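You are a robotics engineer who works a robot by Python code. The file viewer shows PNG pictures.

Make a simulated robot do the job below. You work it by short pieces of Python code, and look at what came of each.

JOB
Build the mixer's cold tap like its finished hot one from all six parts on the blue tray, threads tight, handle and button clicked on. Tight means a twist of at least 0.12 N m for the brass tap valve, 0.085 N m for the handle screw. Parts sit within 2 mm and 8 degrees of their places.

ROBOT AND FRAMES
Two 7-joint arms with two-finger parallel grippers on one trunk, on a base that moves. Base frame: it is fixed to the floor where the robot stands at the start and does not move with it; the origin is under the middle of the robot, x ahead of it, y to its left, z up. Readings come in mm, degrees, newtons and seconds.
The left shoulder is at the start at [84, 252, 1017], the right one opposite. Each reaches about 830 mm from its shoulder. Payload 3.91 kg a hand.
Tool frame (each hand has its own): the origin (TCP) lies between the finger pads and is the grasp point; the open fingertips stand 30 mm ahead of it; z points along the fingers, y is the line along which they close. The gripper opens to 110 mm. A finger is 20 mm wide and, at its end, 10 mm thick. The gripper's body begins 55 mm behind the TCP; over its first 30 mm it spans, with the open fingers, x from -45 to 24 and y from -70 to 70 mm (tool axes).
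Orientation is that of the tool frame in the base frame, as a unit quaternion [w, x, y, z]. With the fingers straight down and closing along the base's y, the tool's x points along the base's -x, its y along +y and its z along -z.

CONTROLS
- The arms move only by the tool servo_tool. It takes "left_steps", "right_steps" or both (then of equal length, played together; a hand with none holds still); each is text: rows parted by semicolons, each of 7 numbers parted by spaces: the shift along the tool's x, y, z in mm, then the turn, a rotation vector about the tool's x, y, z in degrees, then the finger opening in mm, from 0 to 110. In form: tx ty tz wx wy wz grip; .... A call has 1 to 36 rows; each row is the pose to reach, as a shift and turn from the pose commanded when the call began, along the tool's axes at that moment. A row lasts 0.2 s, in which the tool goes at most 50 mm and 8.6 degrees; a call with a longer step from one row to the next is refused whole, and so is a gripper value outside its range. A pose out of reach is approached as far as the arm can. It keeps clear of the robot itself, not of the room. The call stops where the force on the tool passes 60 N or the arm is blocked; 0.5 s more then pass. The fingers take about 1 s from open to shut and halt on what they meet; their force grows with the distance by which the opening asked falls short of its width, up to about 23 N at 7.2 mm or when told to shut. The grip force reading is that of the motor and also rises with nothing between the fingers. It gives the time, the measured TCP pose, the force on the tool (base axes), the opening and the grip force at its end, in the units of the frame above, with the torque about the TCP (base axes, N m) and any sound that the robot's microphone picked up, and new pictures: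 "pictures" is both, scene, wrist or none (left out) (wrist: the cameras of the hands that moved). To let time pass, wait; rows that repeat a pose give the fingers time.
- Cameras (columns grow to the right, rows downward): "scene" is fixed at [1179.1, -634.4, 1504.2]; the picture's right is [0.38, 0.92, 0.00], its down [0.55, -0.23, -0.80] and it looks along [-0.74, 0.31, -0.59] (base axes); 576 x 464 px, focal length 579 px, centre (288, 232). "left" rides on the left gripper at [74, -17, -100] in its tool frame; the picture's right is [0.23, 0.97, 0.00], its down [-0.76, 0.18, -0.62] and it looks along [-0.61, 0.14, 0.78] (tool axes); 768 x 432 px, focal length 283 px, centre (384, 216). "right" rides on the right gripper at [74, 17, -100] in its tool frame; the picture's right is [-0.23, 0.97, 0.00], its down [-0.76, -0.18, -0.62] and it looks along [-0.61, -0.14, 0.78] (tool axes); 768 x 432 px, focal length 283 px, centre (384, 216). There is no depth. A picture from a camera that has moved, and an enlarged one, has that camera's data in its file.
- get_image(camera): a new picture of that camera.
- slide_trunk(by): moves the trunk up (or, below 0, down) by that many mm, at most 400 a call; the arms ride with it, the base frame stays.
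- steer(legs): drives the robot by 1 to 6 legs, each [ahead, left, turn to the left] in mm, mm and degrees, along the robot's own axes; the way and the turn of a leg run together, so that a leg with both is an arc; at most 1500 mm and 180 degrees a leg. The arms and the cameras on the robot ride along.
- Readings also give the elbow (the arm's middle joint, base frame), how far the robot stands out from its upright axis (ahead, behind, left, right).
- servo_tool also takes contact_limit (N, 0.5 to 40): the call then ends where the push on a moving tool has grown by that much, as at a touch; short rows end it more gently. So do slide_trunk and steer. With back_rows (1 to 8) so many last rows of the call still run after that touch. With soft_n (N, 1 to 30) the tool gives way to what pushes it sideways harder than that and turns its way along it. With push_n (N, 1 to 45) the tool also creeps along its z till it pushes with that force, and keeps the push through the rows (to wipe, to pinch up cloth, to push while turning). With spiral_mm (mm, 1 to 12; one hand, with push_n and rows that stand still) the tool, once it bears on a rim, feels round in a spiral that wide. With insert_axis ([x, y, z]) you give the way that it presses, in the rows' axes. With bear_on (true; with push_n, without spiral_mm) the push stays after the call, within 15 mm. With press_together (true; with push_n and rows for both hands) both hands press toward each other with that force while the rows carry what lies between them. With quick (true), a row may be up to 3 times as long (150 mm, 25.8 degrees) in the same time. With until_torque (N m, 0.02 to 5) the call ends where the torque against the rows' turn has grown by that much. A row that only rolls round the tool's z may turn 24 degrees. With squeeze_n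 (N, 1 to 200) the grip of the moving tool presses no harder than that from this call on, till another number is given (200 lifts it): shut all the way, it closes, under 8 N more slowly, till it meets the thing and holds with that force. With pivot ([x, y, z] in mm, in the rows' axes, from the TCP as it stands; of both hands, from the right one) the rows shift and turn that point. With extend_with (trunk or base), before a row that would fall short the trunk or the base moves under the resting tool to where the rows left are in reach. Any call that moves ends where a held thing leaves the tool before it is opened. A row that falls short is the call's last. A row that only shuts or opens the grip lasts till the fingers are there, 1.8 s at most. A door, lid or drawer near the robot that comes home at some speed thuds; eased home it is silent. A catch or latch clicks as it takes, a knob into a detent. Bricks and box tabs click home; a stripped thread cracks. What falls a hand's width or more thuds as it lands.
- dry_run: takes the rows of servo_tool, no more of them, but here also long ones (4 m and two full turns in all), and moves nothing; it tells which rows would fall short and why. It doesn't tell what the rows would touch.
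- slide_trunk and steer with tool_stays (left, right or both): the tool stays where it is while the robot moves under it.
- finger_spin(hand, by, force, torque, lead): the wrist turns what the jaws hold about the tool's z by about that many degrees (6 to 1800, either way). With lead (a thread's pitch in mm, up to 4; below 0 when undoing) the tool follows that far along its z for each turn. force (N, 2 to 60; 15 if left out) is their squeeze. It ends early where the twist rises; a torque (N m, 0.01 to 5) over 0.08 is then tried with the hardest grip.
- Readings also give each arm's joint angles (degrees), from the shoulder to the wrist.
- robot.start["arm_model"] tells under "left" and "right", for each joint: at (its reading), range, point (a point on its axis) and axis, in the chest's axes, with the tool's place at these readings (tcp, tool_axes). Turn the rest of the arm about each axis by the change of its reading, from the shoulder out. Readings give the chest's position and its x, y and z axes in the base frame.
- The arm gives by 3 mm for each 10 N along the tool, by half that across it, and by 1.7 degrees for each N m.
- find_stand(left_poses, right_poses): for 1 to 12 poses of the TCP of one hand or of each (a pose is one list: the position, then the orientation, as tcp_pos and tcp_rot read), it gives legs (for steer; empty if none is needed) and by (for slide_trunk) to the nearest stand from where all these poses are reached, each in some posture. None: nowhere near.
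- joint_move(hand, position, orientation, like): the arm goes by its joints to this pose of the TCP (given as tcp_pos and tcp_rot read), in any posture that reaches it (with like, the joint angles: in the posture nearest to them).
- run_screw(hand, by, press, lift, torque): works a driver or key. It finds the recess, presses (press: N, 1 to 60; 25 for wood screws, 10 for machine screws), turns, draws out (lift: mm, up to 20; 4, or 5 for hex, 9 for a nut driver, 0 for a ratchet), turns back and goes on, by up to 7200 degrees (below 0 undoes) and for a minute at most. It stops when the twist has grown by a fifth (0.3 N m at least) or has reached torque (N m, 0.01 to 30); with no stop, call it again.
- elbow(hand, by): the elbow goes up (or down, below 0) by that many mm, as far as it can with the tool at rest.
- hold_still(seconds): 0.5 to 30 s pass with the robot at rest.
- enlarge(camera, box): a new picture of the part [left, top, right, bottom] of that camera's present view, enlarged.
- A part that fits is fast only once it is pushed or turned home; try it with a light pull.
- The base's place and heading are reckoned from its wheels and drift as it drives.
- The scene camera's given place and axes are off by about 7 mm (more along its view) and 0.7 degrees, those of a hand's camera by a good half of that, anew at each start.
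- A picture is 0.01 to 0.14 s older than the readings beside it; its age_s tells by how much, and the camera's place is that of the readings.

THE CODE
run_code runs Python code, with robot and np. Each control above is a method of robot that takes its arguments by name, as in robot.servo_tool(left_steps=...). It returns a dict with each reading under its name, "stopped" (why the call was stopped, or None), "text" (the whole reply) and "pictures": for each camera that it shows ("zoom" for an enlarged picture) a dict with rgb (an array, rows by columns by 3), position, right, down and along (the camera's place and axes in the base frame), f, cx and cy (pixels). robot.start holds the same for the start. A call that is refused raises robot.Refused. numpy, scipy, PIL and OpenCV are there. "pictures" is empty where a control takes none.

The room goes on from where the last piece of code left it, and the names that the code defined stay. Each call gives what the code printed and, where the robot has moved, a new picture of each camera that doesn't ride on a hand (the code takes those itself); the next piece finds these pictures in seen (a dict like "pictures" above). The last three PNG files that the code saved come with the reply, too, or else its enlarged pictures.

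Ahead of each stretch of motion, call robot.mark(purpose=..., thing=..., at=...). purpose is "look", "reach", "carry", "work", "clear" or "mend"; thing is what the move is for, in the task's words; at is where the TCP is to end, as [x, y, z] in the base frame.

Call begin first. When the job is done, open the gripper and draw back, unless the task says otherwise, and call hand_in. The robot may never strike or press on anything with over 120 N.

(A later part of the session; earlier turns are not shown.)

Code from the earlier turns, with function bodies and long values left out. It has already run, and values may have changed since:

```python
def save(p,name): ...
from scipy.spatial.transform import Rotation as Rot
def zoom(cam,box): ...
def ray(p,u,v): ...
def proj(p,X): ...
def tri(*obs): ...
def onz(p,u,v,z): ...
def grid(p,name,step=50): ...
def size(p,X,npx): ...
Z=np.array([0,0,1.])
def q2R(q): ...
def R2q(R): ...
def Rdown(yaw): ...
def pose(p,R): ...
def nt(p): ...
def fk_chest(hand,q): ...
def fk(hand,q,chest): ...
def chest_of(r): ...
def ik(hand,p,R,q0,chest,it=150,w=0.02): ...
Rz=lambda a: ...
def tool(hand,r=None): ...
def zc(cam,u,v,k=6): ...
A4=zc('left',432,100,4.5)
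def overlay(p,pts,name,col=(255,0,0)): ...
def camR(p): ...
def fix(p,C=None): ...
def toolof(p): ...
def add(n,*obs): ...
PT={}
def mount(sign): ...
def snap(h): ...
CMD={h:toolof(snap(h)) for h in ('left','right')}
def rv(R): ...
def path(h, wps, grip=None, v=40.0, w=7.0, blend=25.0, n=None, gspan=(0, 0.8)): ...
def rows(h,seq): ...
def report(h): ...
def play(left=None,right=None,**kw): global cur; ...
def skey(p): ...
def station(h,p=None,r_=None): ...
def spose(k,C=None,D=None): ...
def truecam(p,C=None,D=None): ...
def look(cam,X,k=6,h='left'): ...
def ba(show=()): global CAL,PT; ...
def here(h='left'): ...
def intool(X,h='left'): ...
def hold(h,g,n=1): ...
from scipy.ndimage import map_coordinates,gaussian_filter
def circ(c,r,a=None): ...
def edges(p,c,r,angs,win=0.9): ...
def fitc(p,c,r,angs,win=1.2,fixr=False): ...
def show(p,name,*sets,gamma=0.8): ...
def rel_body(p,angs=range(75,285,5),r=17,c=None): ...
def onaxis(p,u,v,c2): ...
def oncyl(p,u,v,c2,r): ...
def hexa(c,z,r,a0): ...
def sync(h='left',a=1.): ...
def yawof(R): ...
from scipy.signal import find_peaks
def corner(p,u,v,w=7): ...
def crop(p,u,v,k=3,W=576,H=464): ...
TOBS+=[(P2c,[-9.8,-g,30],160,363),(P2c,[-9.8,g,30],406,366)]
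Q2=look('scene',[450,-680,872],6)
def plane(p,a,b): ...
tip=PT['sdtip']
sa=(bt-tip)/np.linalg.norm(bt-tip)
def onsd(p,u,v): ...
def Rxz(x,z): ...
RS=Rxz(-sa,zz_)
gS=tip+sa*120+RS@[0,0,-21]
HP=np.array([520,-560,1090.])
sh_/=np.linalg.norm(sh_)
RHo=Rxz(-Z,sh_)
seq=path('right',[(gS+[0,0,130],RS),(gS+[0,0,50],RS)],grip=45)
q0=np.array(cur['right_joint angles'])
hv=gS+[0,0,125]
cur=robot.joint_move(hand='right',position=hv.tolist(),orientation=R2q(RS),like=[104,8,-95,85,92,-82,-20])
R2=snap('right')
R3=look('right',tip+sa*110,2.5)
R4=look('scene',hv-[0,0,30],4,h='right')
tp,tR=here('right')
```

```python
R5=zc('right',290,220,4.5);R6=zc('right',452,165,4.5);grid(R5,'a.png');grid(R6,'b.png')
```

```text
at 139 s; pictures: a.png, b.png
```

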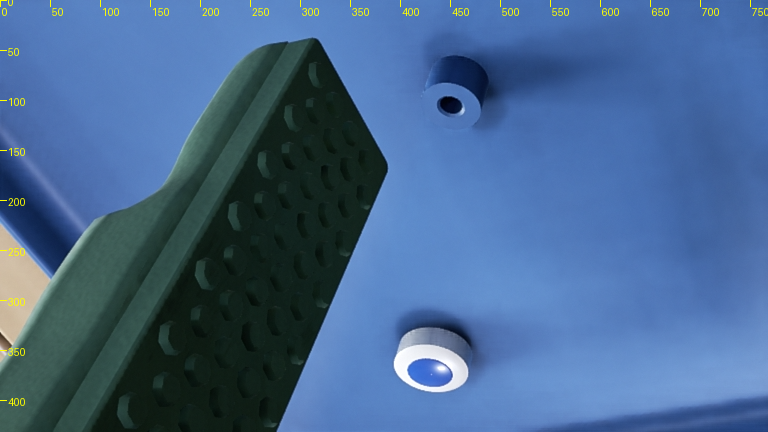

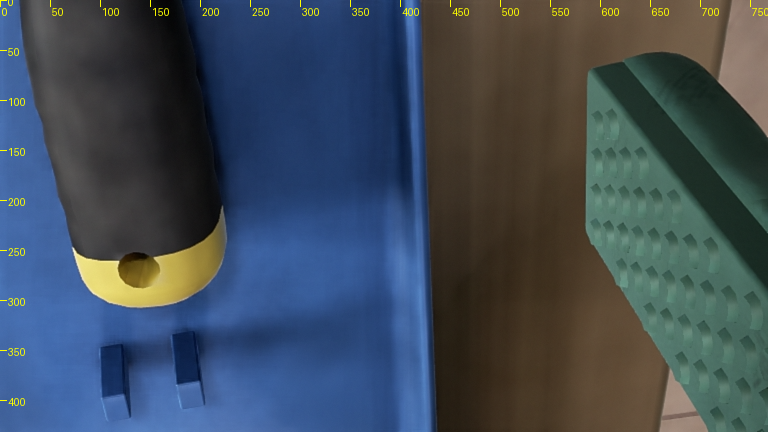

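```python
TOBS+=[(R5,[9.8,-55.6,30],316,37),(R5,[-9.8,-55.6,30],390,167),(R6,[9.8,55.6,30],588,71),(R6,[-9.8,55.6,30],586,236)]
add('holder',(R5,451.5,106));add('button',(R5,430,372.5));add('post2',(R6,116.5,406));add('post1',(R6,190,395));add('sdhole',(R6,139,270))
ba(['sdtip','button','scin','htop'])
n1,o1=plane(R3,(332,0),(373,177));n2,o2=plane(Q2,(168.5,247.5),(500,225.3));n3,o3=plane(A4,(106.5,169),(376,202))
Nn=np.array([n1,n2,n3]);sa2=np.linalg.svd(Nn)[2][-1];sa2*=np.sign(sa2@sa);print(sa,sa2,np.degrees(np.arctan2(sa2[1],sa2[0])),np.degrees(np.arcsin(sa2[2])))
tip=PT['sdtip'];print([(round(float((tip-o)@n),2),round(float((tip+sa*100-o)@n),2)) for n,o in((n1,o1),(n2,o2),(n3,o3))])
sa=(sa+sa2)/np.linalg.norm(sa+sa2);RS=Rxz(-sa,-Z+sa*(sa@Z));gS=tip+sa*120+RS@[0,0,-21.5];print(gS)
sync('right',0.5)
play(right=path('right',[(gS+[0,0,30],RS),(gS,RS)],grip=42,v=24,gspan=(0,0.6)))
R3=look('right',tip+sa*120,2.5);show(R3,'a.png',[tip+sa*s for s in range(0,210,10)])
R4=look('scene',gS-[0,0,20],5,h='right');grid(R4,'b.png')
print(intool(tip+sa*120,'right'))
```

```text
cost 197.4 243
left [-4.94  0.15 -0.23 -0.09  0.2   0.17] [0.22 0.24 0.22 0.09 0.08 0.07]
right [ 0.65 -1.33  5.11 -0.29 -0.21 -0.03] [0.41 0.35 0.28 0.12 0.13 0.09]
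scene [-4.85  1.98 12.39  0.06 -0.09  0.05] [1.63 1.26 0.91 0.09 0.1  0.08]
ep0 [-8.37  0.94  1.18] [1.1  1.18 0.11]
sdtip [ 438.1  -723.79  869.47] [0.36 0.34 0.46]
button [ 676.92 -495.68  874.33] [0.27 0.23 0.3 ]
scin [ 693.41 -325.29 1015.69] [0.25 0.21 0.28]
htop [ 693.48 -325.27 1015.27] [0.24 0.2  0.31]
  res body left 0 [-0.07  0.95]
  res sdblack left 1 [-0.59 -0.12]
  res tool left 1 [-0.01 -0.82]
  res tool left 1 [ 0.06 -0.7 ]
  res tool scene 1 [0.56 0.1 ]
  res tool scene 1 [0.74 0.02]
  res tool scene 1 [-0.64 -0.24]
  res tool scene 1 [ 0.58 -0.08]
  res tool scene 1 [ 0.12 -0.57]
  res tool scene 1 [-0.04  0.53]
[0.33 0.94 0.06] [0.32 0.94 0.05] 71.10118496155091 2.964782728882512
[(-0.96, -0.31), (0.04, -0.47), (-0.03, 0.18)]
[ 476.67 -611.63  897.66]
right t 140.8 stop: None | cmd [ 476.67 -611.63  897.66] cam [ 477.75 -611.05  895.91] read [ 475.8 -611.4  897.1] fk [ 475.22 -611.09  896.81] drot [0.15 0.11 0.1 ]
   F [0.6, -0.5, -0.4] Tq [-0.04, 0.02, 0.0] w 42.3 gf 0.0 q [91.4, 5.8, -99.4, 78.7, 81.4, -74.3, -23.0] trunk [-488.0, 27.0]
   >> right joints allow a turn about the tool's z of : [200.0, -150.0]
[ 0.39 -0.09 20.32]
at 141 s; pictures: scene, a.png, b.png
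```

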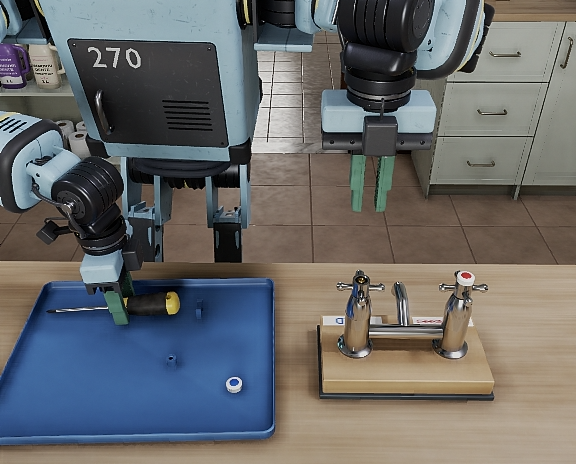

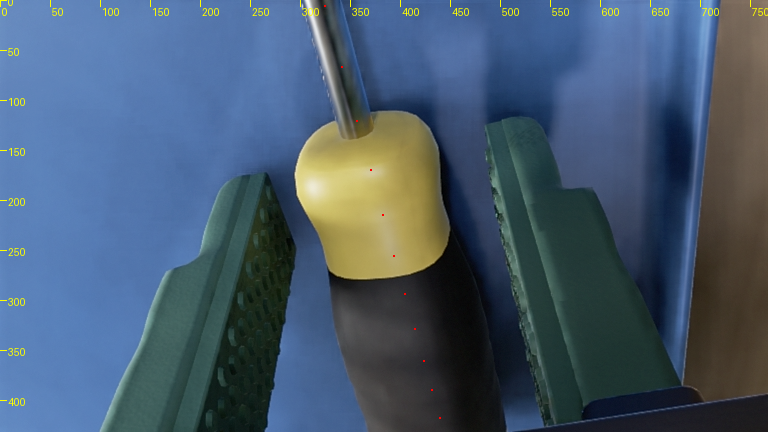

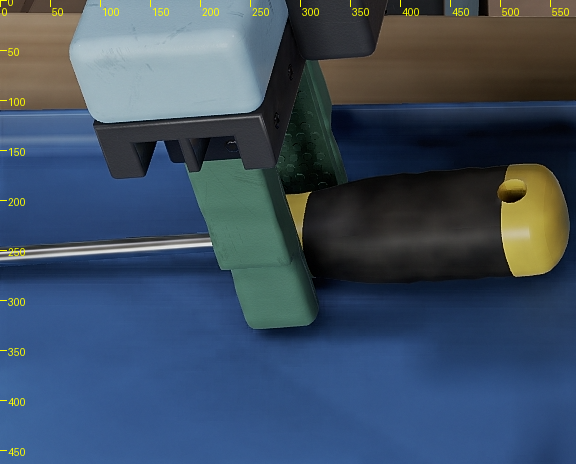

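```python
play(right=hold('right',0),squeeze_n=200)
pickS=here('right');pickCMD=CMD['right']
sh_=sa*[1,1,0];sh_/=np.linalg.norm(sh_);RHo=Rxz(-Z,sh_);HP=np.array([525,-555,1050.]);A_=HP+sh_*20.3
RL=Rdown(np.degrees(np.arctan2(sh_[1],sh_[0]))-90)
sr=path('right',[(gS+[0,0,48],RS),(HP,RHo)],v=25,w=7,blend=20)
sl=path('left',[(A_+[0,0,145],RL)],grip=50,n=len(sr))
t_=robot.dry_run(left_steps=rows('left',sl),right_steps=rows('right',sr))['text'];print(len(sr),t_)
print(np.array([(p_+R_@[120,0,20.3]) for p_,R_,_ in sr])[:,2].round())
if 22<cur['right_width']<31 and t_.startswith('every'):
    robot.mark(purpose='carry',thing='screwdriver',at=HP.tolist())
    play(left=sl,right=sr)
    U1=look('left',A_+[0,0,40],1.8);U2=look('scene',A_-[0,0,10],2.5,h='right');U3=snap('right')
    tp,tR=here('right');axp=[tp+tR@[120-s,0,20.3] for s in range(0,210,10)]
    show(U1,'a.png',axp);show(U2,'b.png',axp);show(U3,'c.png',axp)
```

```text
right t 141.3 stop: None | cmd [ 476.67 -611.63  897.66] cam [ 477.77 -611.04  895.82] read [ 475.8 -611.3  896.9] fk [ 475.32 -611.11  896.76] drot [0.15 0.09 0.12]
   F [0.5, -0.2, -0.1] Tq [-0.01, -0.01, -0.02] w 26.7 gf 23.4 q [91.4, 5.8, -99.4, 78.7, 81.4, -74.3, -23.0] trunk [-488.0, 27.0]
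   >> left_mean force : [-0.2, -0.23, -0.18]
   >> right_mean force : [0.07, 0.47, 0.25]
   >> right joints allow a turn about the tool's z of : [200.0, -150.0]
17 every row is in reach
[878. 896. 915. 913. 908. 904. 900. 898. 897. 897. 899. 902. 907. 913. 921. 928. 930.]
left t 145.2 stop: None | cmd [ 531.6 -535.8 1195. ] cam [ 532.56 -535.59 1199.03] read [ 533.2 -535.6 1198.3] fk [ 531.21 -535.61 1197.62] drot [-0.2  -0.07  0.09]
   F [0.5, 0.5, 0.3] Tq [0.01, -0.02, 0.0] w 50.0 gf 0.1 q [120.3, 29.3, -86.6, 92.4, -74.8, 100.5, -107.4] trunk [-488.0, 27.0]
   >> left joints allow a turn about the tool's z of : [60.0, -300.0]
   >> right joints allow a turn about the tool's z of : [270.0, -100.0]
right t 145.2 stop: None | cmd [ 525. -555. 1050.] cam [ 526.4  -555.84 1048.93] read [ 525.5 -555.3 1049.1] fk [ 525.2  -555.75 1049.01] drot [ 0.08 -0.02 -0.19]
   F [0.2, -0.1, -0.8] Tq [0.01, -0.02, -0.02] w 26.6 gf 23.3 q [59.9, 11.3, -53.3, 77.8, 123.9, -50.4, -77.2] trunk [-488.0, 27.0]
   >> left joints allow a turn about the tool's z of : [60.0, -300.0]
   >> right joints allow a turn about the tool's z of : [270.0, -100.0]
at 145 s; pictures: scene, a.png, b.png, c.png
```

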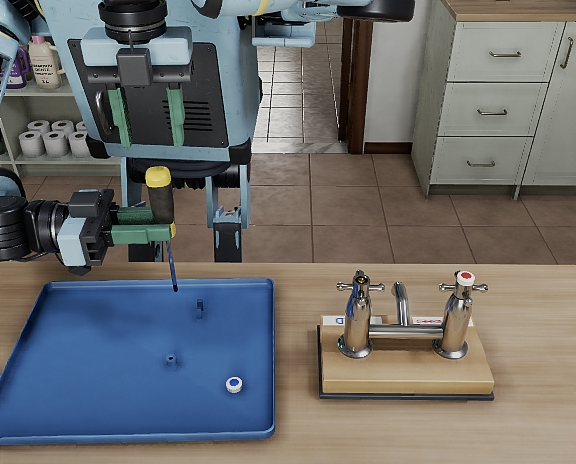

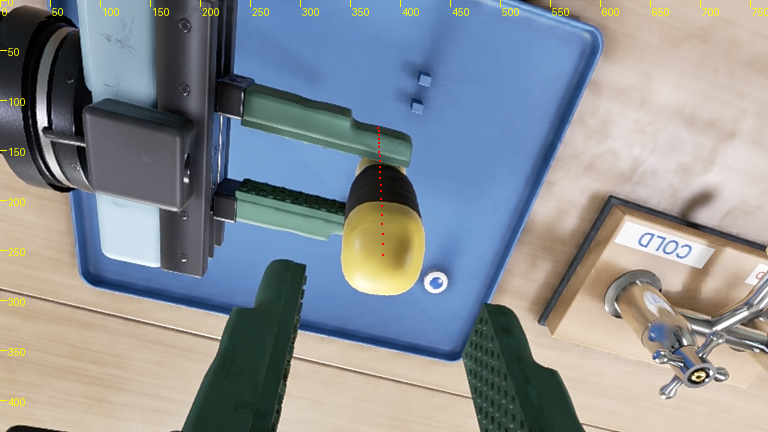

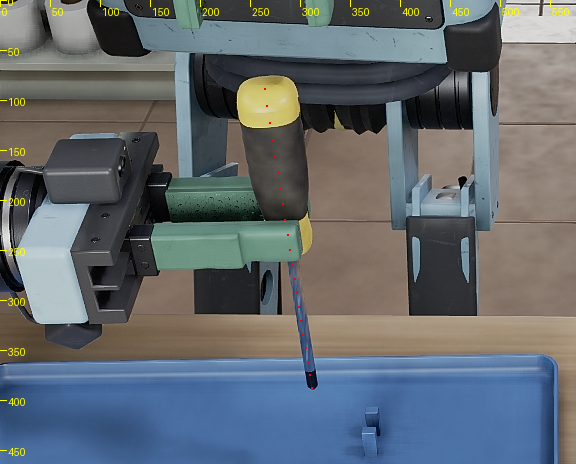

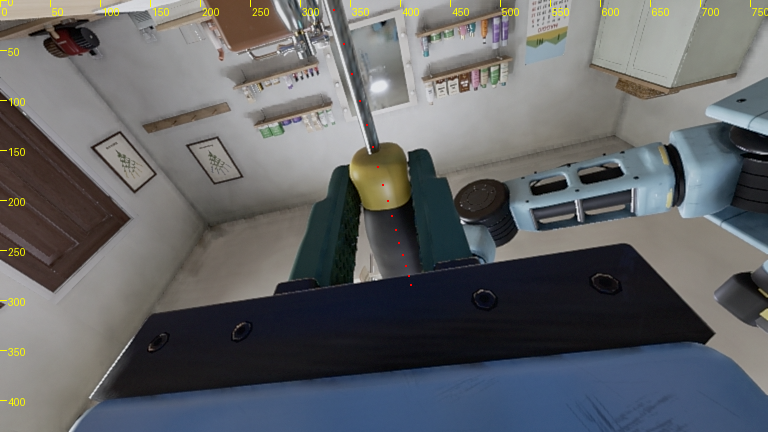

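```python
def cyl_edges(p,a,u,ss,r,win=1.6):
    # centre rays of a cylinder's silhouette
    q=fix(p);im=gaussian_filter(p['rgb'].astype(float),(0.8,0.8,0));out=[]
    for s in ss:
        c=a+u*s;n=np.cross(u,c-q['position']);n/=np.linalg.norm(n);e=[]
        for sg in (-1,1):
            rr=np.linspace(r-win,r+win,61)*sg;v=0
            for ds in (-1,-0.5,0,0.5,1):
                uv=proj(q,c+u*ds+np.outer(rr,n))
                if uv.min()<1 or uv[:,0].max()>im.shape[1]-2 or uv[:,1].max()>im.shape[0]-2: v=None;break
                v=v+np.stack([map_coordinates(im[...,k],[uv[:,1]-.5,uv[:,0]-.5],order=1) for k in range(3)],1)
            if v is None: break
            g_=np.linalg.norm(v[4:]-v[:-4],axis=1);pk=find_peaks(np.r_[0,g_,0],height=0.45*g_.max())[0]-1
            e.append(rr[pk[-1]+2])
        if len(e)==2: out.append((s,(e[0]+e[1])/2,e[1]-e[0],n))
    return out
def showe(E): print('  n',E[0][3] if E else None,[(int(s),round(float(c),2),round(float(w),1)) for s,c,w,n in E])
tp,tR=here('right');a_=tp+tR@[120,0,20.3];u_=-tR[:,0]
V1=look('scene',a_+u_*45,6,h='right');V2=look('scene',a_+u_*170,6,h='right');V3=look('right',a_+u_*75,2.5);V4=look('left',a_+u_*175,3.5)
showe(cyl_edges(V1,a_,u_,range(8,80,10),3));showe(cyl_edges(V2,a_,u_,range(160,196,8),16.7,2.5))
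showe(cyl_edges(V3,a_,u_,range(55,96,8),3));showe(cyl_edges(V4,a_,u_,range(160,196,8),16.7,2.5))
axp=[a_+u_*s for s in range(0,210,5)]
show(V1,'a.png',axp);show(V3,'b.png',axp);show(V4,'c.png',axp)
print(intool(a_+u_*176),here()[1].T@u_,CMD['left'][0],here()[0])
```

```text
n [-0.11 -0.99 -0.  ] [(8, -0.4, 6.1), (18, -0.37, 6.1), (28, -0.37, 6.1), (38, -0.37, 6.0), (48, -0.32, 6.1), (58, -0.37, 6.1), (68, -0.51, 6.1), (78, -0.48, 5.9)]
  n [-0.11 -0.99 -0.  ] [(160, -0.17, 30.1), (168, -0.33, 30.2), (176, -0.42, 30.6), (184, -0.33, 30.2), (192, -0.25, 30.4)]
  n [-0.88  0.47  0.  ] [(55, 0.27, 5.7), (63, 0.29, 5.8), (71, 0.13, 5.5), (79, 0.19, 5.6), (87, 0.08, 6.2), (95, 0.08, 6.2)]
  n [0.05 1.   0.  ] [(160, 0.04, 31.6), (168, 0.25, 31.1), (176, 0.12, 31.5), (184, 0.04, 31.3), (192, -0.12, 30.5)]
[ 0.08 -0.66 93.64] [-0. -0. -1.] [ 531.6 -535.8 1195. ] [ 532.88 -535.59 1198.66]
at 145 s; pictures: a.png, b.png, c.png
```

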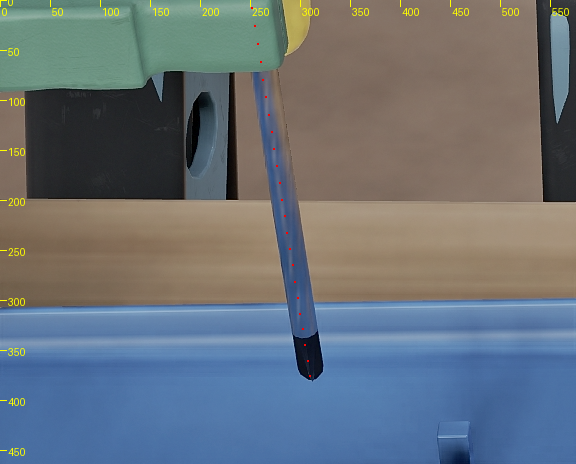

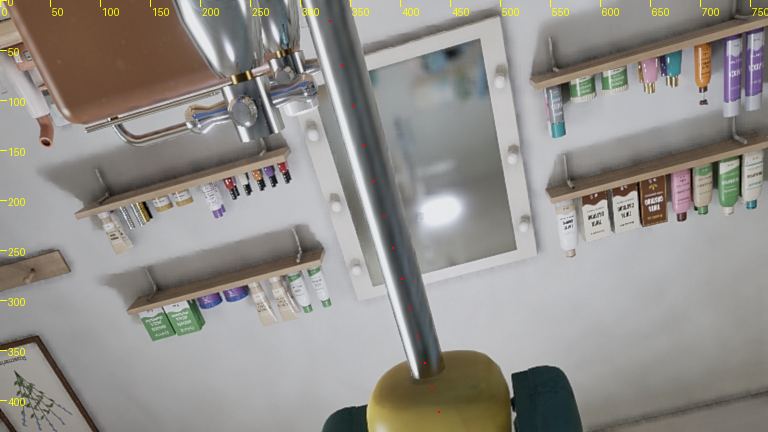

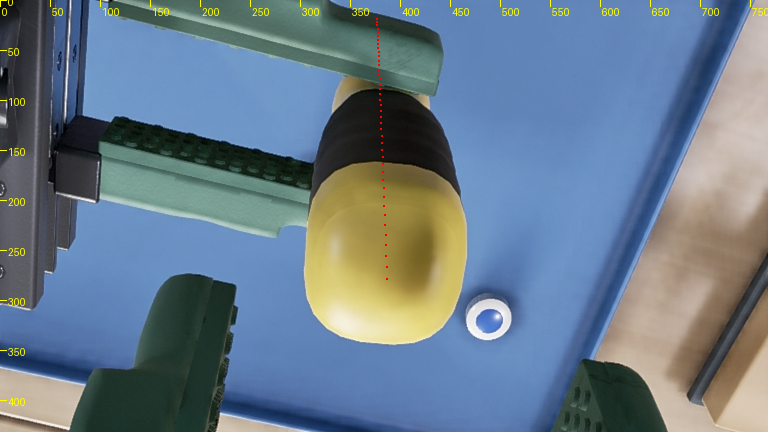

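```python
a_=a_+np.array([0,0.35,0])
sync('left',0.65)
RL2=Rxz(RL[:,0],-u_);gL=a_+u_*176;print(gL,rv(RL2@RL.T))
robot.mark(purpose='reach',thing='screwdriver',at=gL.tolist())
play(left=path('left',[(gL+u_*70,RL2),(gL,RL2)],grip=42,v=18,blend=8,gspan=(0.4,0.9)))
print(intool(gL),intool(a_),intool(a_+u_*146))
V5=look('scene',gL-[0,0,20],6);tp,tR=here();g=cur['left_width']/2+0.6
show(V5,'a.png',[tp+tR@[x,y,30] for x in(-9.8,9.8) for y in(-g,g)],axp)
V6=look('right',gL-[0,0,20],3);show(V6,'b.png',[tp+tR@[x,y,30] for x in(-9.8,9.8) for y in(-g,g)],axp)
V7=look('left',gL-[0,0,20],2);tp2,tR2=here('right');g2=cur['right_width']/2+0.6;show(V7,'c.png',[tp2+tR2@[x,y,30] for x in(-9.8,9.8) for y in(-g2,g2)],axp)
```

```text
[ 532.63 -536.09 1105.03] [ 0.04 -0.01  0.  ]
left t 147.3 stop: None | cmd [ 532.63 -536.09 1105.03] cam [ 532.92 -535.92 1105.39] read [ 532.5 -536.6 1103.7] fk [ 531.63 -536.74 1103.57] drot [0.03 0.01 0.08]
   F [0.1, -0.1, 0.6] Tq [0.01, -0.02, 0.0] w 42.4 gf 0.0 q [111.6, 31.0, -90.4, 97.6, -82.7, 92.7, -105.6] trunk [-488.0, 27.0]
   >> left joints allow a turn about the tool's z of : [60.0, -280.0]
[ 0.13  0.13 -0.48] [ -0.08   0.18 175.52] [ 0.09  0.14 29.52]
at 147 s; pictures: scene, a.png, b.png, c.png
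```

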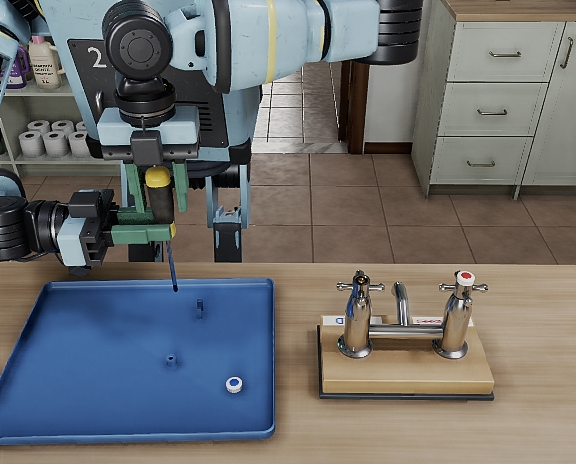

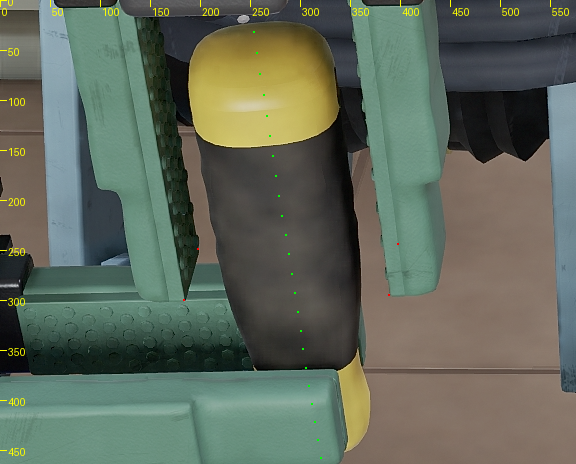

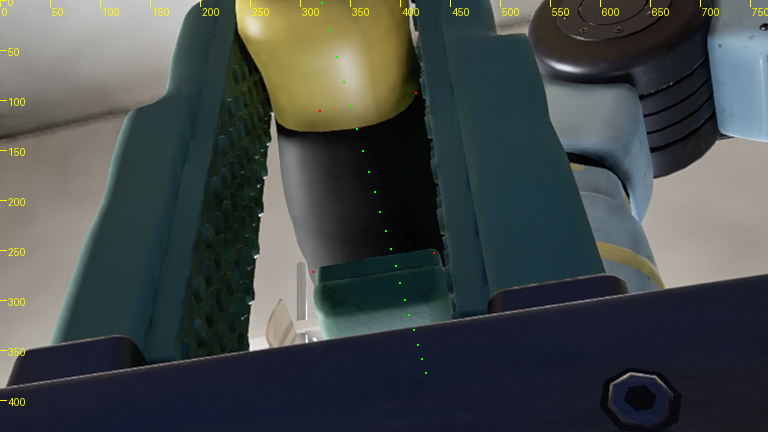

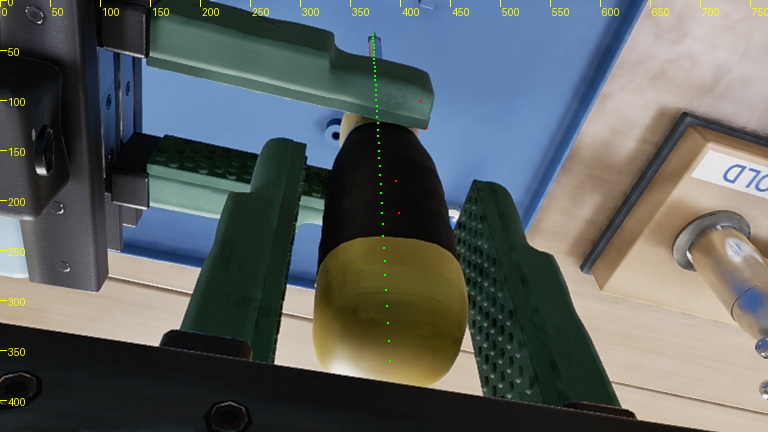

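```python
play(left=hold('left',0),squeeze_n=200)
hoL=(CMD['left'],here('left'));hoR=(CMD['right'],here('right'))
if 27<cur['left_width']<35 and cur['left_grip_force']>18:
    robot.mark(purpose='clear',thing='screwdriver',at=CMD['right'][0].tolist())
    play(right=hold('right',52))
    SL=175.5;Si=PT['scin'];RW=Rdown(68);hov=Si+[0,0,SL+8]
    robot.mark(purpose='carry',thing='screwdriver',at=hov.tolist())
    seq=path('left',[(gL+sh_*45+[0,0,12],RL2),(hov+[0,0,42],RW),(hov+[0,0,9],RW)],v=30,w=8,blend=25)
    seq+=[(hov+[0,0,z_],RW,0) for z_ in (5,2,0)]
    t_=robot.dry_run(left_steps=rows('left',seq))['text'];print(t_,[(int(np.linalg.norm(s[0][:2]-Si[:2])),int(s[0][2]-SL)) for s in seq])
    if t_.startswith('every') and cur['right_width']>45:
        play(left=seq)
        W1=look('left',Si+[0,0,25],6);W2=look('scene',Si+[0,0,25],6);W3=look('right',Si+[0,0,25],6)
        tp,tR=here();axp=[tp+tR@[0,0,SL-s] for s in range(0,100,5)]
        show(W1,'a.png',axp,Si);show(W2,'b.png',axp,Si);show(W3,'c.png',axp,Si)
```

```text
left t 147.8 stop: None | cmd [ 532.63 -536.09 1105.03] cam [ 533.08 -535.66 1105.36] read [ 532.7 -536.4 1103.6] fk [ 532.15 -536.07 1103.58] drot [0.01 0.04 0.08]
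   F [-0.3, 0.0, 0.6] Tq [0.0, -0.01, 0.0] w 28.8 gf 23.2 q [111.6, 31.1, -90.4, 97.6, -82.7, 92.7, -105.6] trunk [-488.0, 27.0]
   >> left_mean force : [-0.38, -0.27, -0.08]
   >> right_mean force : [0.34, 0.25, -1.09]
   >> left joints allow a turn about the tool's z of : [60.0, -280.0]
right t 148.6 stop: None | cmd [ 525. -555. 1050.] cam [ 526.16 -555.53 1049.08] read [ 525.3 -555.  1049.2] fk [ 524.9  -555.37 1049.29] drot [ 0.06  0.01 -0.21]
   F [0.4, -0.4, -0.5] Tq [-0.01, -0.03, 0.02] w 52.4 gf 0.0 q [59.9, 11.3, -53.3, 77.9, 123.8, -50.4, -77.0] trunk [-488.0, 27.0]
   >> left_mean force : [-0.11, 0.16, 0.11]
   >> right_mean force : [0.23, 0.2, -0.41]
   >> right joints allow a turn about the tool's z of : [270.0, -100.0]
every row is in reach [(256, 931), (237, 937), (214, 946), (194, 957), (174, 968), (154, 979), (134, 990), (114, 1001), (94, 1013), (74, 1024), (54, 1035), (34, 1046), (14, 1057), (0, 1056), (0, 1039), (0, 1032), (0, 1028), (0, 1025), (0, 1023)]
left t 152.7 stop: None | cmd [ 693.41 -325.29 1199.19] cam [ 693.53 -324.51 1199.25] read [ 693.4 -324.  1198.2] fk [ 693.49 -325.4  1200.08] drot [0.39 0.28 0.08]
   F [-0.3, -0.6, -0.6] Tq [-0.01, 0.02, 0.01] w 28.8 gf 22.5 q [122.1, 51.3, -92.3, 76.9, -81.2, 105.0, -59.0] trunk [-488.0, 27.0]
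   >> left joints allow a turn about the tool's z of : [110.0, -230.0]
at 153 s; pictures: scene, a.png, b.png, c.png
```

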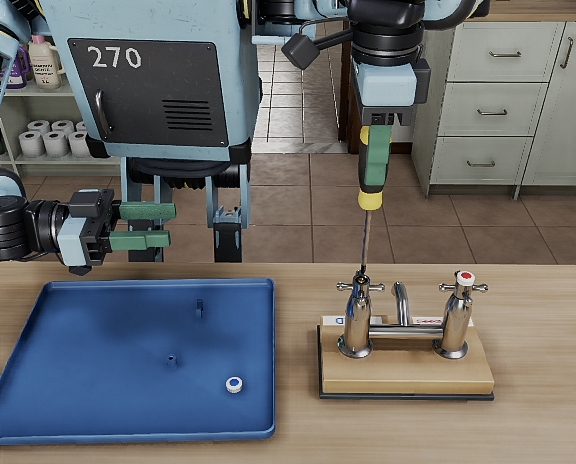

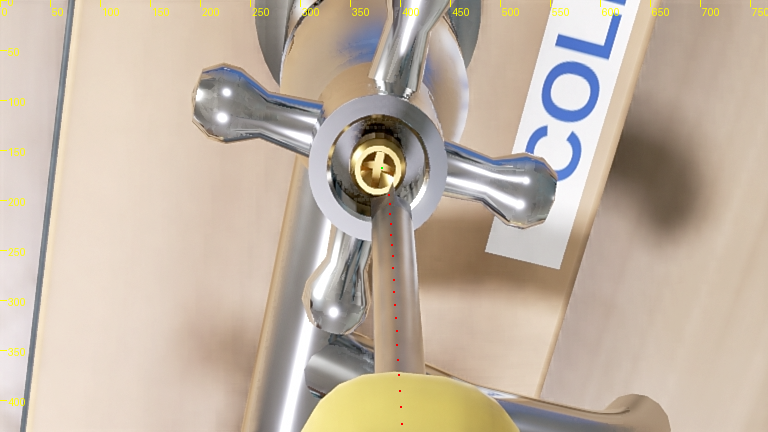

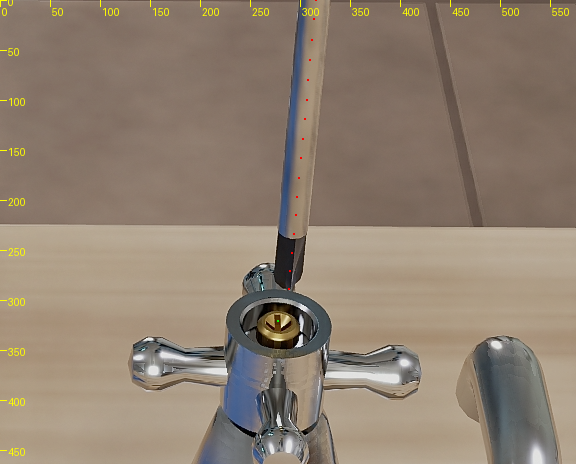

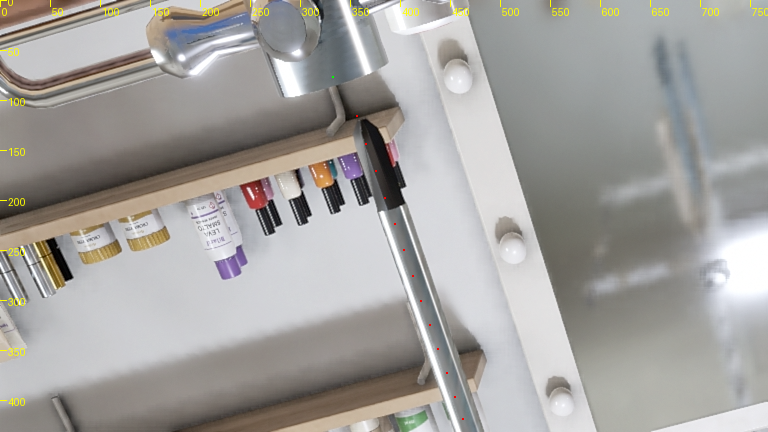

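```python
Ht=PT['htop']
f=fitc(W1,onz(fix(W1),378,168,Ht[2]),11,range(0,360,5),1.0,fixr=True);print(f);add('htop',(W1,*f[2]))
add('labA',corner(W1,485,252));add('labB',corner(W1,560,269))
print('handle in scene',fitc(W2,Ht,11,range(-150,150,5),1.0,fixr=True))
W2c=crop(W2,282,305,4);W1c=crop(W1,382,180,4,768,432);W3c=crop(W3,350,130,2,768,432)
grid(W1c,'a.png');show(W2c,'b.png',circ(Ht,11),circ(Si,3.4));show(W3c,'c.png',circ(Ht,11))
```

```text
(array([ 694.19, -325.06, 1015.27]), np.float64(11.0), array([378.  , 169.98]), 0.05630665873398577, 70)
handle in scene (array([ 693.53, -325.38, 1015.27]), np.float64(11.0), array([278.7 , 323.62]), 0.055291654973868454, 59)
at 153 s; pictures: a.png, b.png, c.png
```

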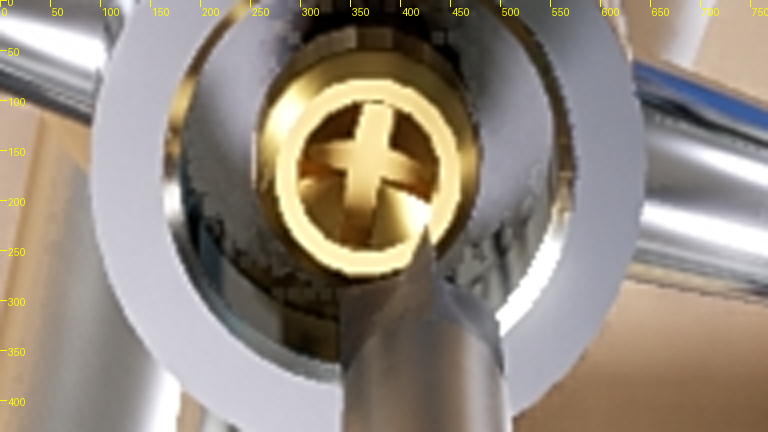

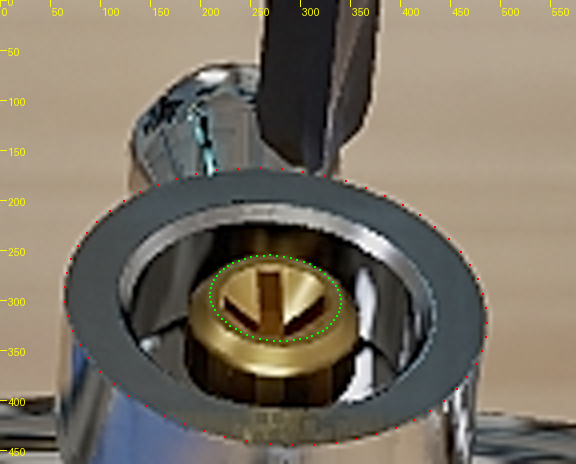

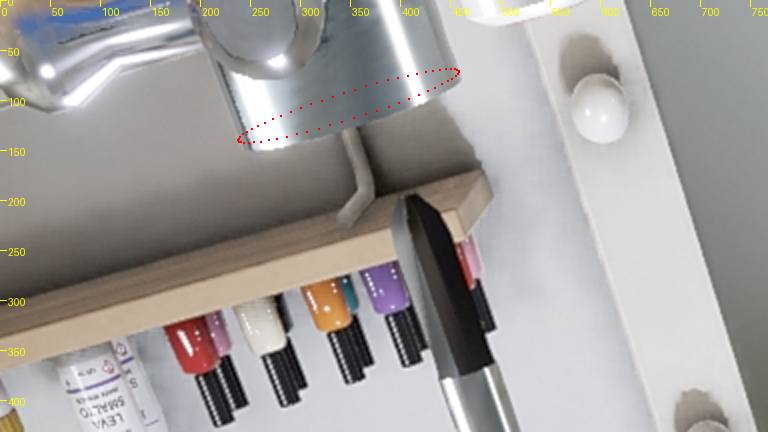

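```python
add('htop',(W3c,352,114));add('tip1',(W2c,311,170),(W3c,412,194));add('scin2',(W1c,368.5,176),(W2c,274,302))
ba(['tip1','scin2','htop']);Si=PT['scin2'];t1=PT['tip1']
tp,tR=here();print(tp,rv(tR@RW.T),'tip in tool',intool(t1),'d',Si-t1,proj(fix(W1c),t1))
for p_ in (W1,W2,W3): showe(cyl_edges(p_,t1,Z,range(20,70,8),3))
W4=look('scene',Si+[0,0,90],6);showe(cyl_edges(W4,t1,Z,range(50,85,8),3))
W5=look('right',Si+[0,0,90],6);showe(cyl_edges(W5,t1,Z,range(60,100,8),3))
```

```text
cost 204.9 253
left [-4.99  0.15 -0.23 -0.09  0.22  0.18] [0.2  0.21 0.22 0.08 0.07 0.06]
right [ 0.75 -1.17  5.09 -0.23 -0.25 -0.03] [0.37 0.31 0.27 0.11 0.12 0.08]
scene [-5.04  1.66 12.33  0.04 -0.08  0.04] [1.61 1.23 0.91 0.08 0.1  0.08]
ep0 [-8.19  1.04  1.17] [1.09 1.16 0.11]
tip1 [ 691.89 -323.01 1022.79] [0.24 0.2  0.27]
scin2 [ 693.51 -325.4  1015.63] [0.23 0.2  0.31]
htop [ 693.59 -325.25 1015.01] [0.2  0.18 0.26]
  res body left 0 [-0.06  0.96]
  res sdblack left 1 [-0.6  -0.11]
  res tool left 1 [-0.01 -0.82]
  res tool left 1 [ 0.07 -0.7 ]
  res tool scene 1 [0.56 0.11]
  res tool scene 1 [0.73 0.02]
  res tool scene 1 [-0.64 -0.23]
  res tool scene 1 [ 0.57 -0.08]
  res tool scene 1 [ 0.11 -0.56]
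  res tool scene 1 [-0.05  0.55]
[ 693.22 -324.48 1198.72] [0.33 0.35 0.1 ] tip in tool [ -0.31   0.42 175.94] d [ 1.62 -2.38 -7.16] [422.07 285.17]
  n [-1.    0.06  0.  ] [(20, -0.8, 7.4), (28, -0.69, 7.1), (36, -0.72, 6.9), (44, -0.85, 7.2), (52, -0.51, 6.2), (60, -0.59, 6.2), (68, -0.67, 6.1)]
  n [-0.51 -0.86  0.  ] [(20, 0.03, 6.1), (28, 0.19, 6.3), (36, 0.16, 6.2), (44, 0.24, 6.3), (52, 0.21, 6.1), (60, 0.35, 6.2), (68, 0.27, 6.2)]
  n [-0.83  0.56  0.  ] [(20, -0.64, 6.2), (28, -0.72, 6.3), (36, -0.53, 5.7), (44, -1.04, 5.1), (52, 0.43, 8.1)]
  n [-0.51 -0.86  0.  ] [(50, 0.21, 6.1), (58, 0.24, 6.2), (66, 0.24, 6.1), (74, 0.27, 6.2), (82, 0.37, 6.1)]
  n [-0.83  0.56  0.  ] [(60, -0.77, 5.8), (68, -0.85, 5.7), (76, -0.93, 5.7), (84, -0.99, 5.7), (92, -1.09, 5.7)]
at 153 s; pictures: 551_zoom.png, 554_zoom.png
```

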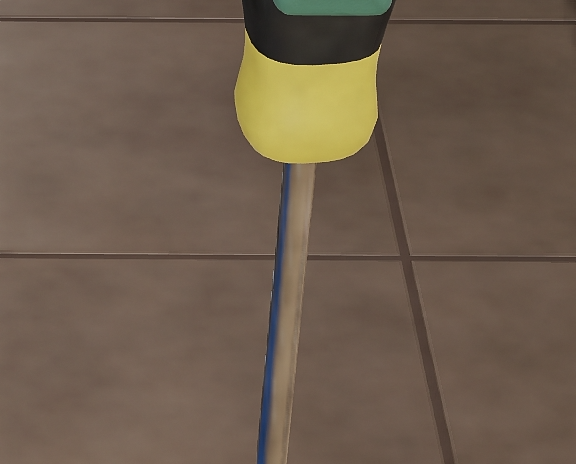

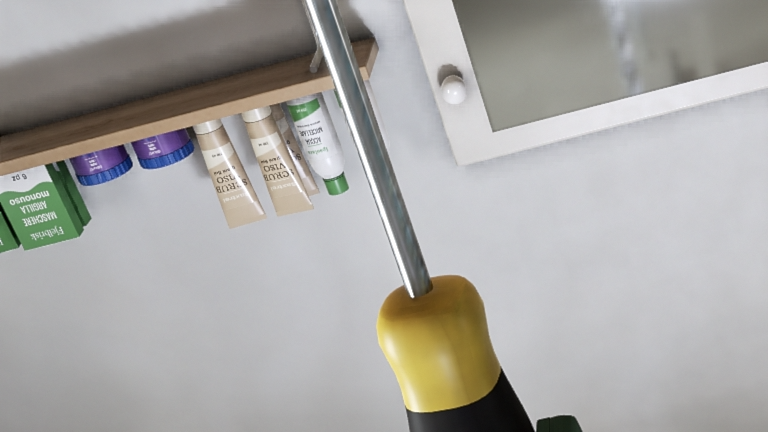

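```python
t1=t1+np.array([0.37,-0.25,0]);TIP=intool(t1);print(TIP)
sync('left',0.85)
tg=Si+[0,0,5]-RW@TIP
play(left=path('left',[(tg,RW)],n=3))
def tipcheck():
    global W1,W2,W3
    W1=look('left',Si+[0,0,25],6);W2=look('scene',Si+[0,0,25],6);W3=look('right',Si+[0,0,25],6)
    axp=[Si+Z*s for s in range(0,100,5)]
    for p_,nm in ((W1,'a.png'),(W2,'b.png'),(W3,'c.png')): showe(cyl_edges(p_,Si,Z,range(24,66,8),3,2.2));show(p_,nm,axp)
tipcheck()
```

```text
[ -0.22  -0.02 175.94]
left t 153.5 stop: None | cmd [ 693.41 -325.59 1196.56] cam [ 693.81 -323.92 1195.27] read [ 692.4 -325.2 1196.7] fk [ 693.79 -325.06 1196.29] drot [ 0.09 -0.25  0.04]
   F [-0.5, -0.3, -0.4] Tq [-0.04, 0.0, -0.01] w 28.8 gf 22.6 q [121.7, 51.8, -92.2, 77.7, -81.6, 104.2, -58.7] trunk [-488.0, 27.0]
   >> left joints allow a turn about the tool's z of : [110.0, -230.0]
  n [-1.   0.1  0. ] [(24, -0.15, 6.9), (32, 0.11, 5.9), (40, -0.62, 8.0), (48, -0.84, 8.4), (56, -0.18, 7.0), (64, 0.26, 6.1)]
  n [-0.51 -0.86  0.  ] [(24, -1.1, 6.1), (32, -1.21, 6.1), (40, -1.06, 6.4), (48, -1.03, 6.3), (56, -1.06, 6.2), (64, -0.99, 6.2)]
  n [-0.82  0.57  0.  ] [(24, 0.7, 6.2), (32, 0.7, 6.2), (40, 0.92, 5.8), (48, 0.4, 4.9), (56, 0.4, 4.9), (64, 0.48, 9.2)]
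at 154 s; pictures: scene, a.png, b.png, c.png
```

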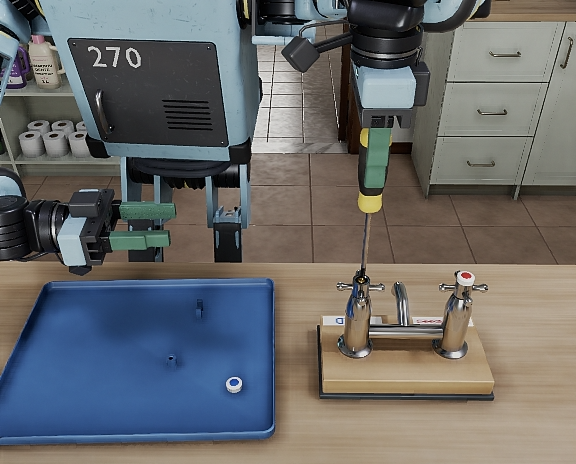

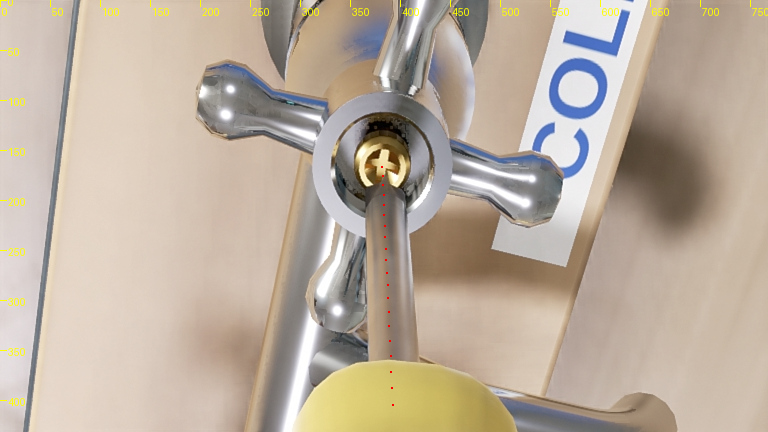

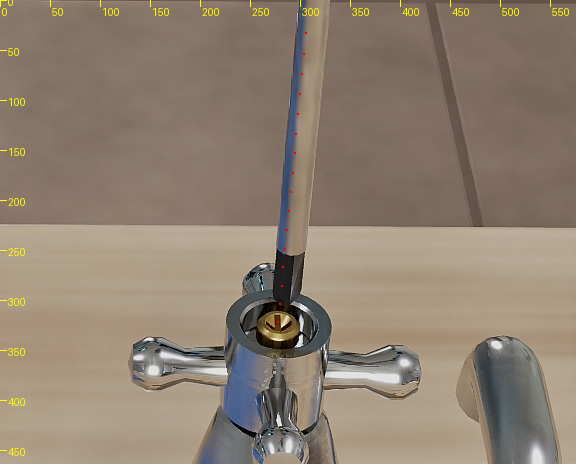

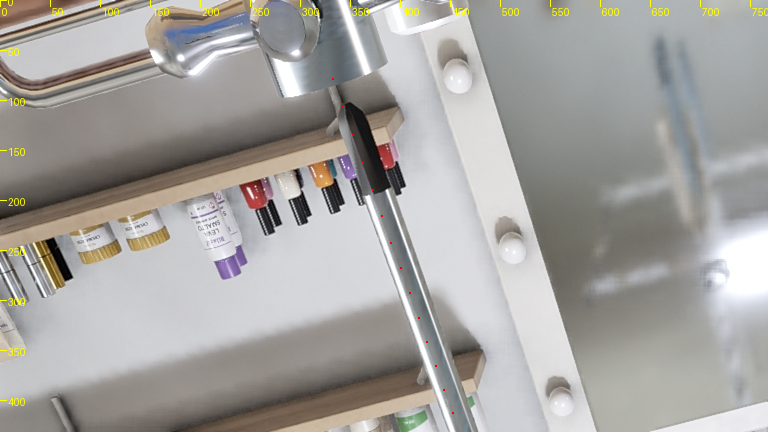

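```python
robot.mark(purpose='work',thing='handle screw',at=(tg-[0,0,11]).tolist())
cur=robot.run_screw(hand='left',by=2600,press=10,lift=4,torque=0.14)
sync();report('left')
tp,tR=here();print('tip',tp+tR@TIP,'z axis',tR[:,2],'yaw',yawof(tR))
tipcheck()
```

```text
left t 209.2 stop: None | cmd [ 694.21 -323.86 1193.04] cam [ 694.72 -323.82 1192.59] read [ 693.7 -323.9 1193.5] fk [ 693.59 -323.2  1192.75] drot [ 0.   -0.01 -0.03]
   F [0.5, 0.4, -0.8] Tq [0.0, -0.02, -0.02] w 28.9 gf 22.5 q [113.3, 51.7, -78.3, 77.8, -87.8, 109.8, -132.1] trunk [-487.0, 28.0]
   >> turned : 596.0
tip [ 693.73 -324.56 1017.11] z axis [-0. -0. -1.] yaw -5.8728779936388475
  n [-0.17  0.99  0.  ] [(24, 0.18, 9.0), (32, -0.59, 8.9), (40, -0.59, 8.9), (48, 0.77, 6.1), (56, 0.88, 6.1), (64, 0.92, 6.1)]
  n [-0.51 -0.86  0.  ] [(24, -0.59, 6.1), (32, -0.7, 6.1), (40, -0.7, 6.1), (48, -0.77, 6.1), (56, -0.81, 6.0), (64, -0.77, 6.1)]
  n [-0.83  0.57  0.  ] [(24, -0.55, 6.2), (32, -0.55, 6.2), (40, -0.29, 5.7), (48, -0.73, 4.8), (56, -0.18, 5.9), (64, -0.26, 9.2)]
at 209 s; pictures: scene, a.png, b.png, c.png
```

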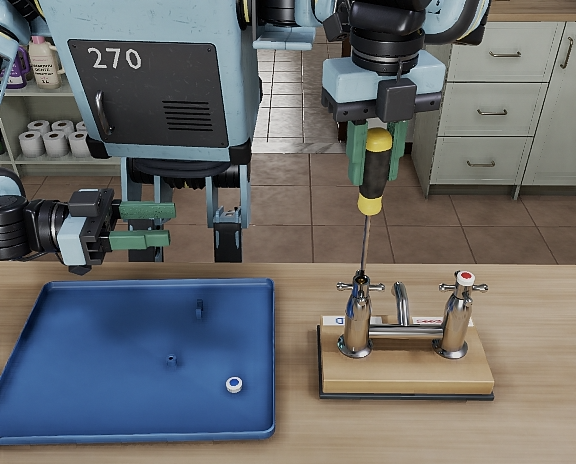

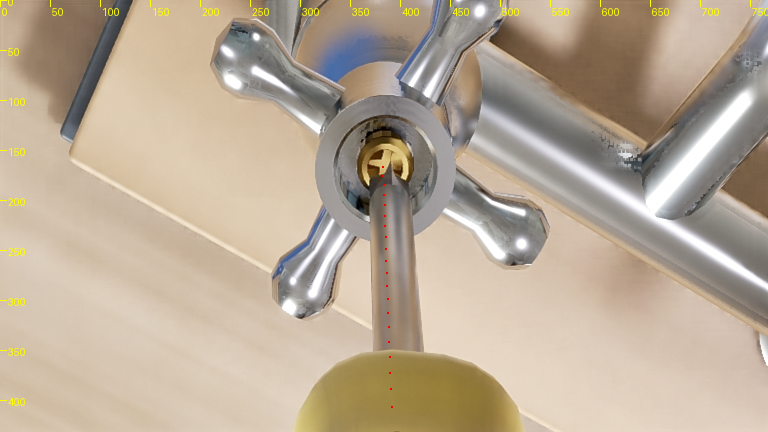

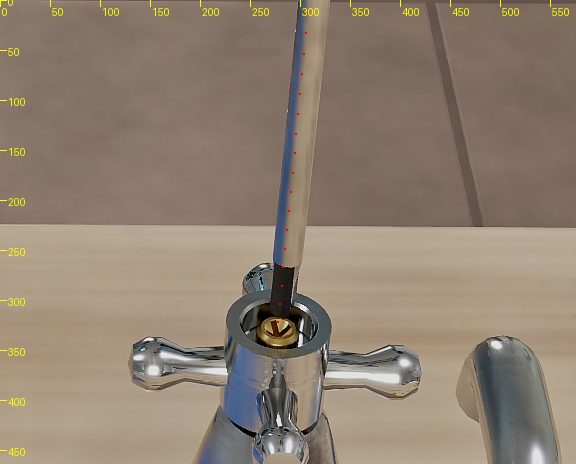

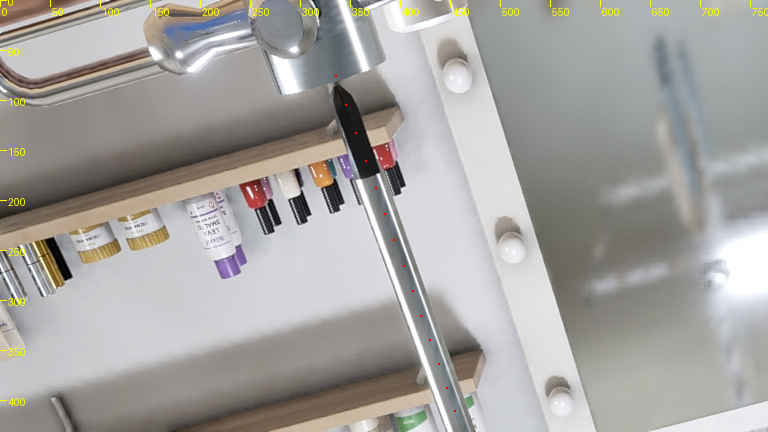

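```python
def screwz(p):
    return crop(p,278,325,4)
cur=robot.run_screw(hand='left',by=2000,press=10,lift=4,torque=0.14)
sync();report('left')
tp,tR=here();print('tip',tp+tR@TIP,'z axis',tR[:,2],'yaw',yawof(tR))
tipcheck();show(screwz(W2),'b.png',circ(Si,3.4),circ(Si-[0,0,2],3.4),circ(Si-[0,0,4],3.4))
```

```text
left t 254.9 stop: the twist has grown | cmd [ 691.61 -325.89 1185.28] cam [ 690.92 -326.48 1185.67] read [ 692.3 -325.3 1184.9] fk [ 692.28 -324.79 1184.61] drot [-0.03  0.08 -0.04]
   F [0.0, -0.9, -0.2] Tq [0.03, 0.08, 0.03] w 28.9 gf 22.9 q [116.9, 52.7, -85.3, 79.6, -85.2, 105.7, 24.9] trunk [-487.0, 28.0]
   >> turned : 760.0
tip [ 693.24 -326.38 1009.36] z axis [ 0.01 -0.   -1.  ] yaw 150.6309524047287
  n [-0.23 -0.97  0.  ] [(24, 1.72, 6.2), (32, -0.59, 8.9), (40, 0.7, 8.7), (48, -0.11, 7.2), (56, -0.62, 8.0), (64, -0.18, 7.2)]
  n [-0.51 -0.86  0.  ] [(24, 0.04, 6.1), (32, -0.04, 6.2), (40, 0.0, 6.1), (48, -0.04, 5.9), (56, 0.11, 6.2), (64, 0.18, 6.2)]
  n [-0.82  0.57  0.  ] [(24, -0.55, 6.2), (32, -0.48, 6.2), (40, -0.18, 5.8), (48, -0.55, 4.9), (56, 0.04, 6.1), (64, 0.07, 9.1)]
at 255 s; pictures: scene, a.png, c.png, b.png
```

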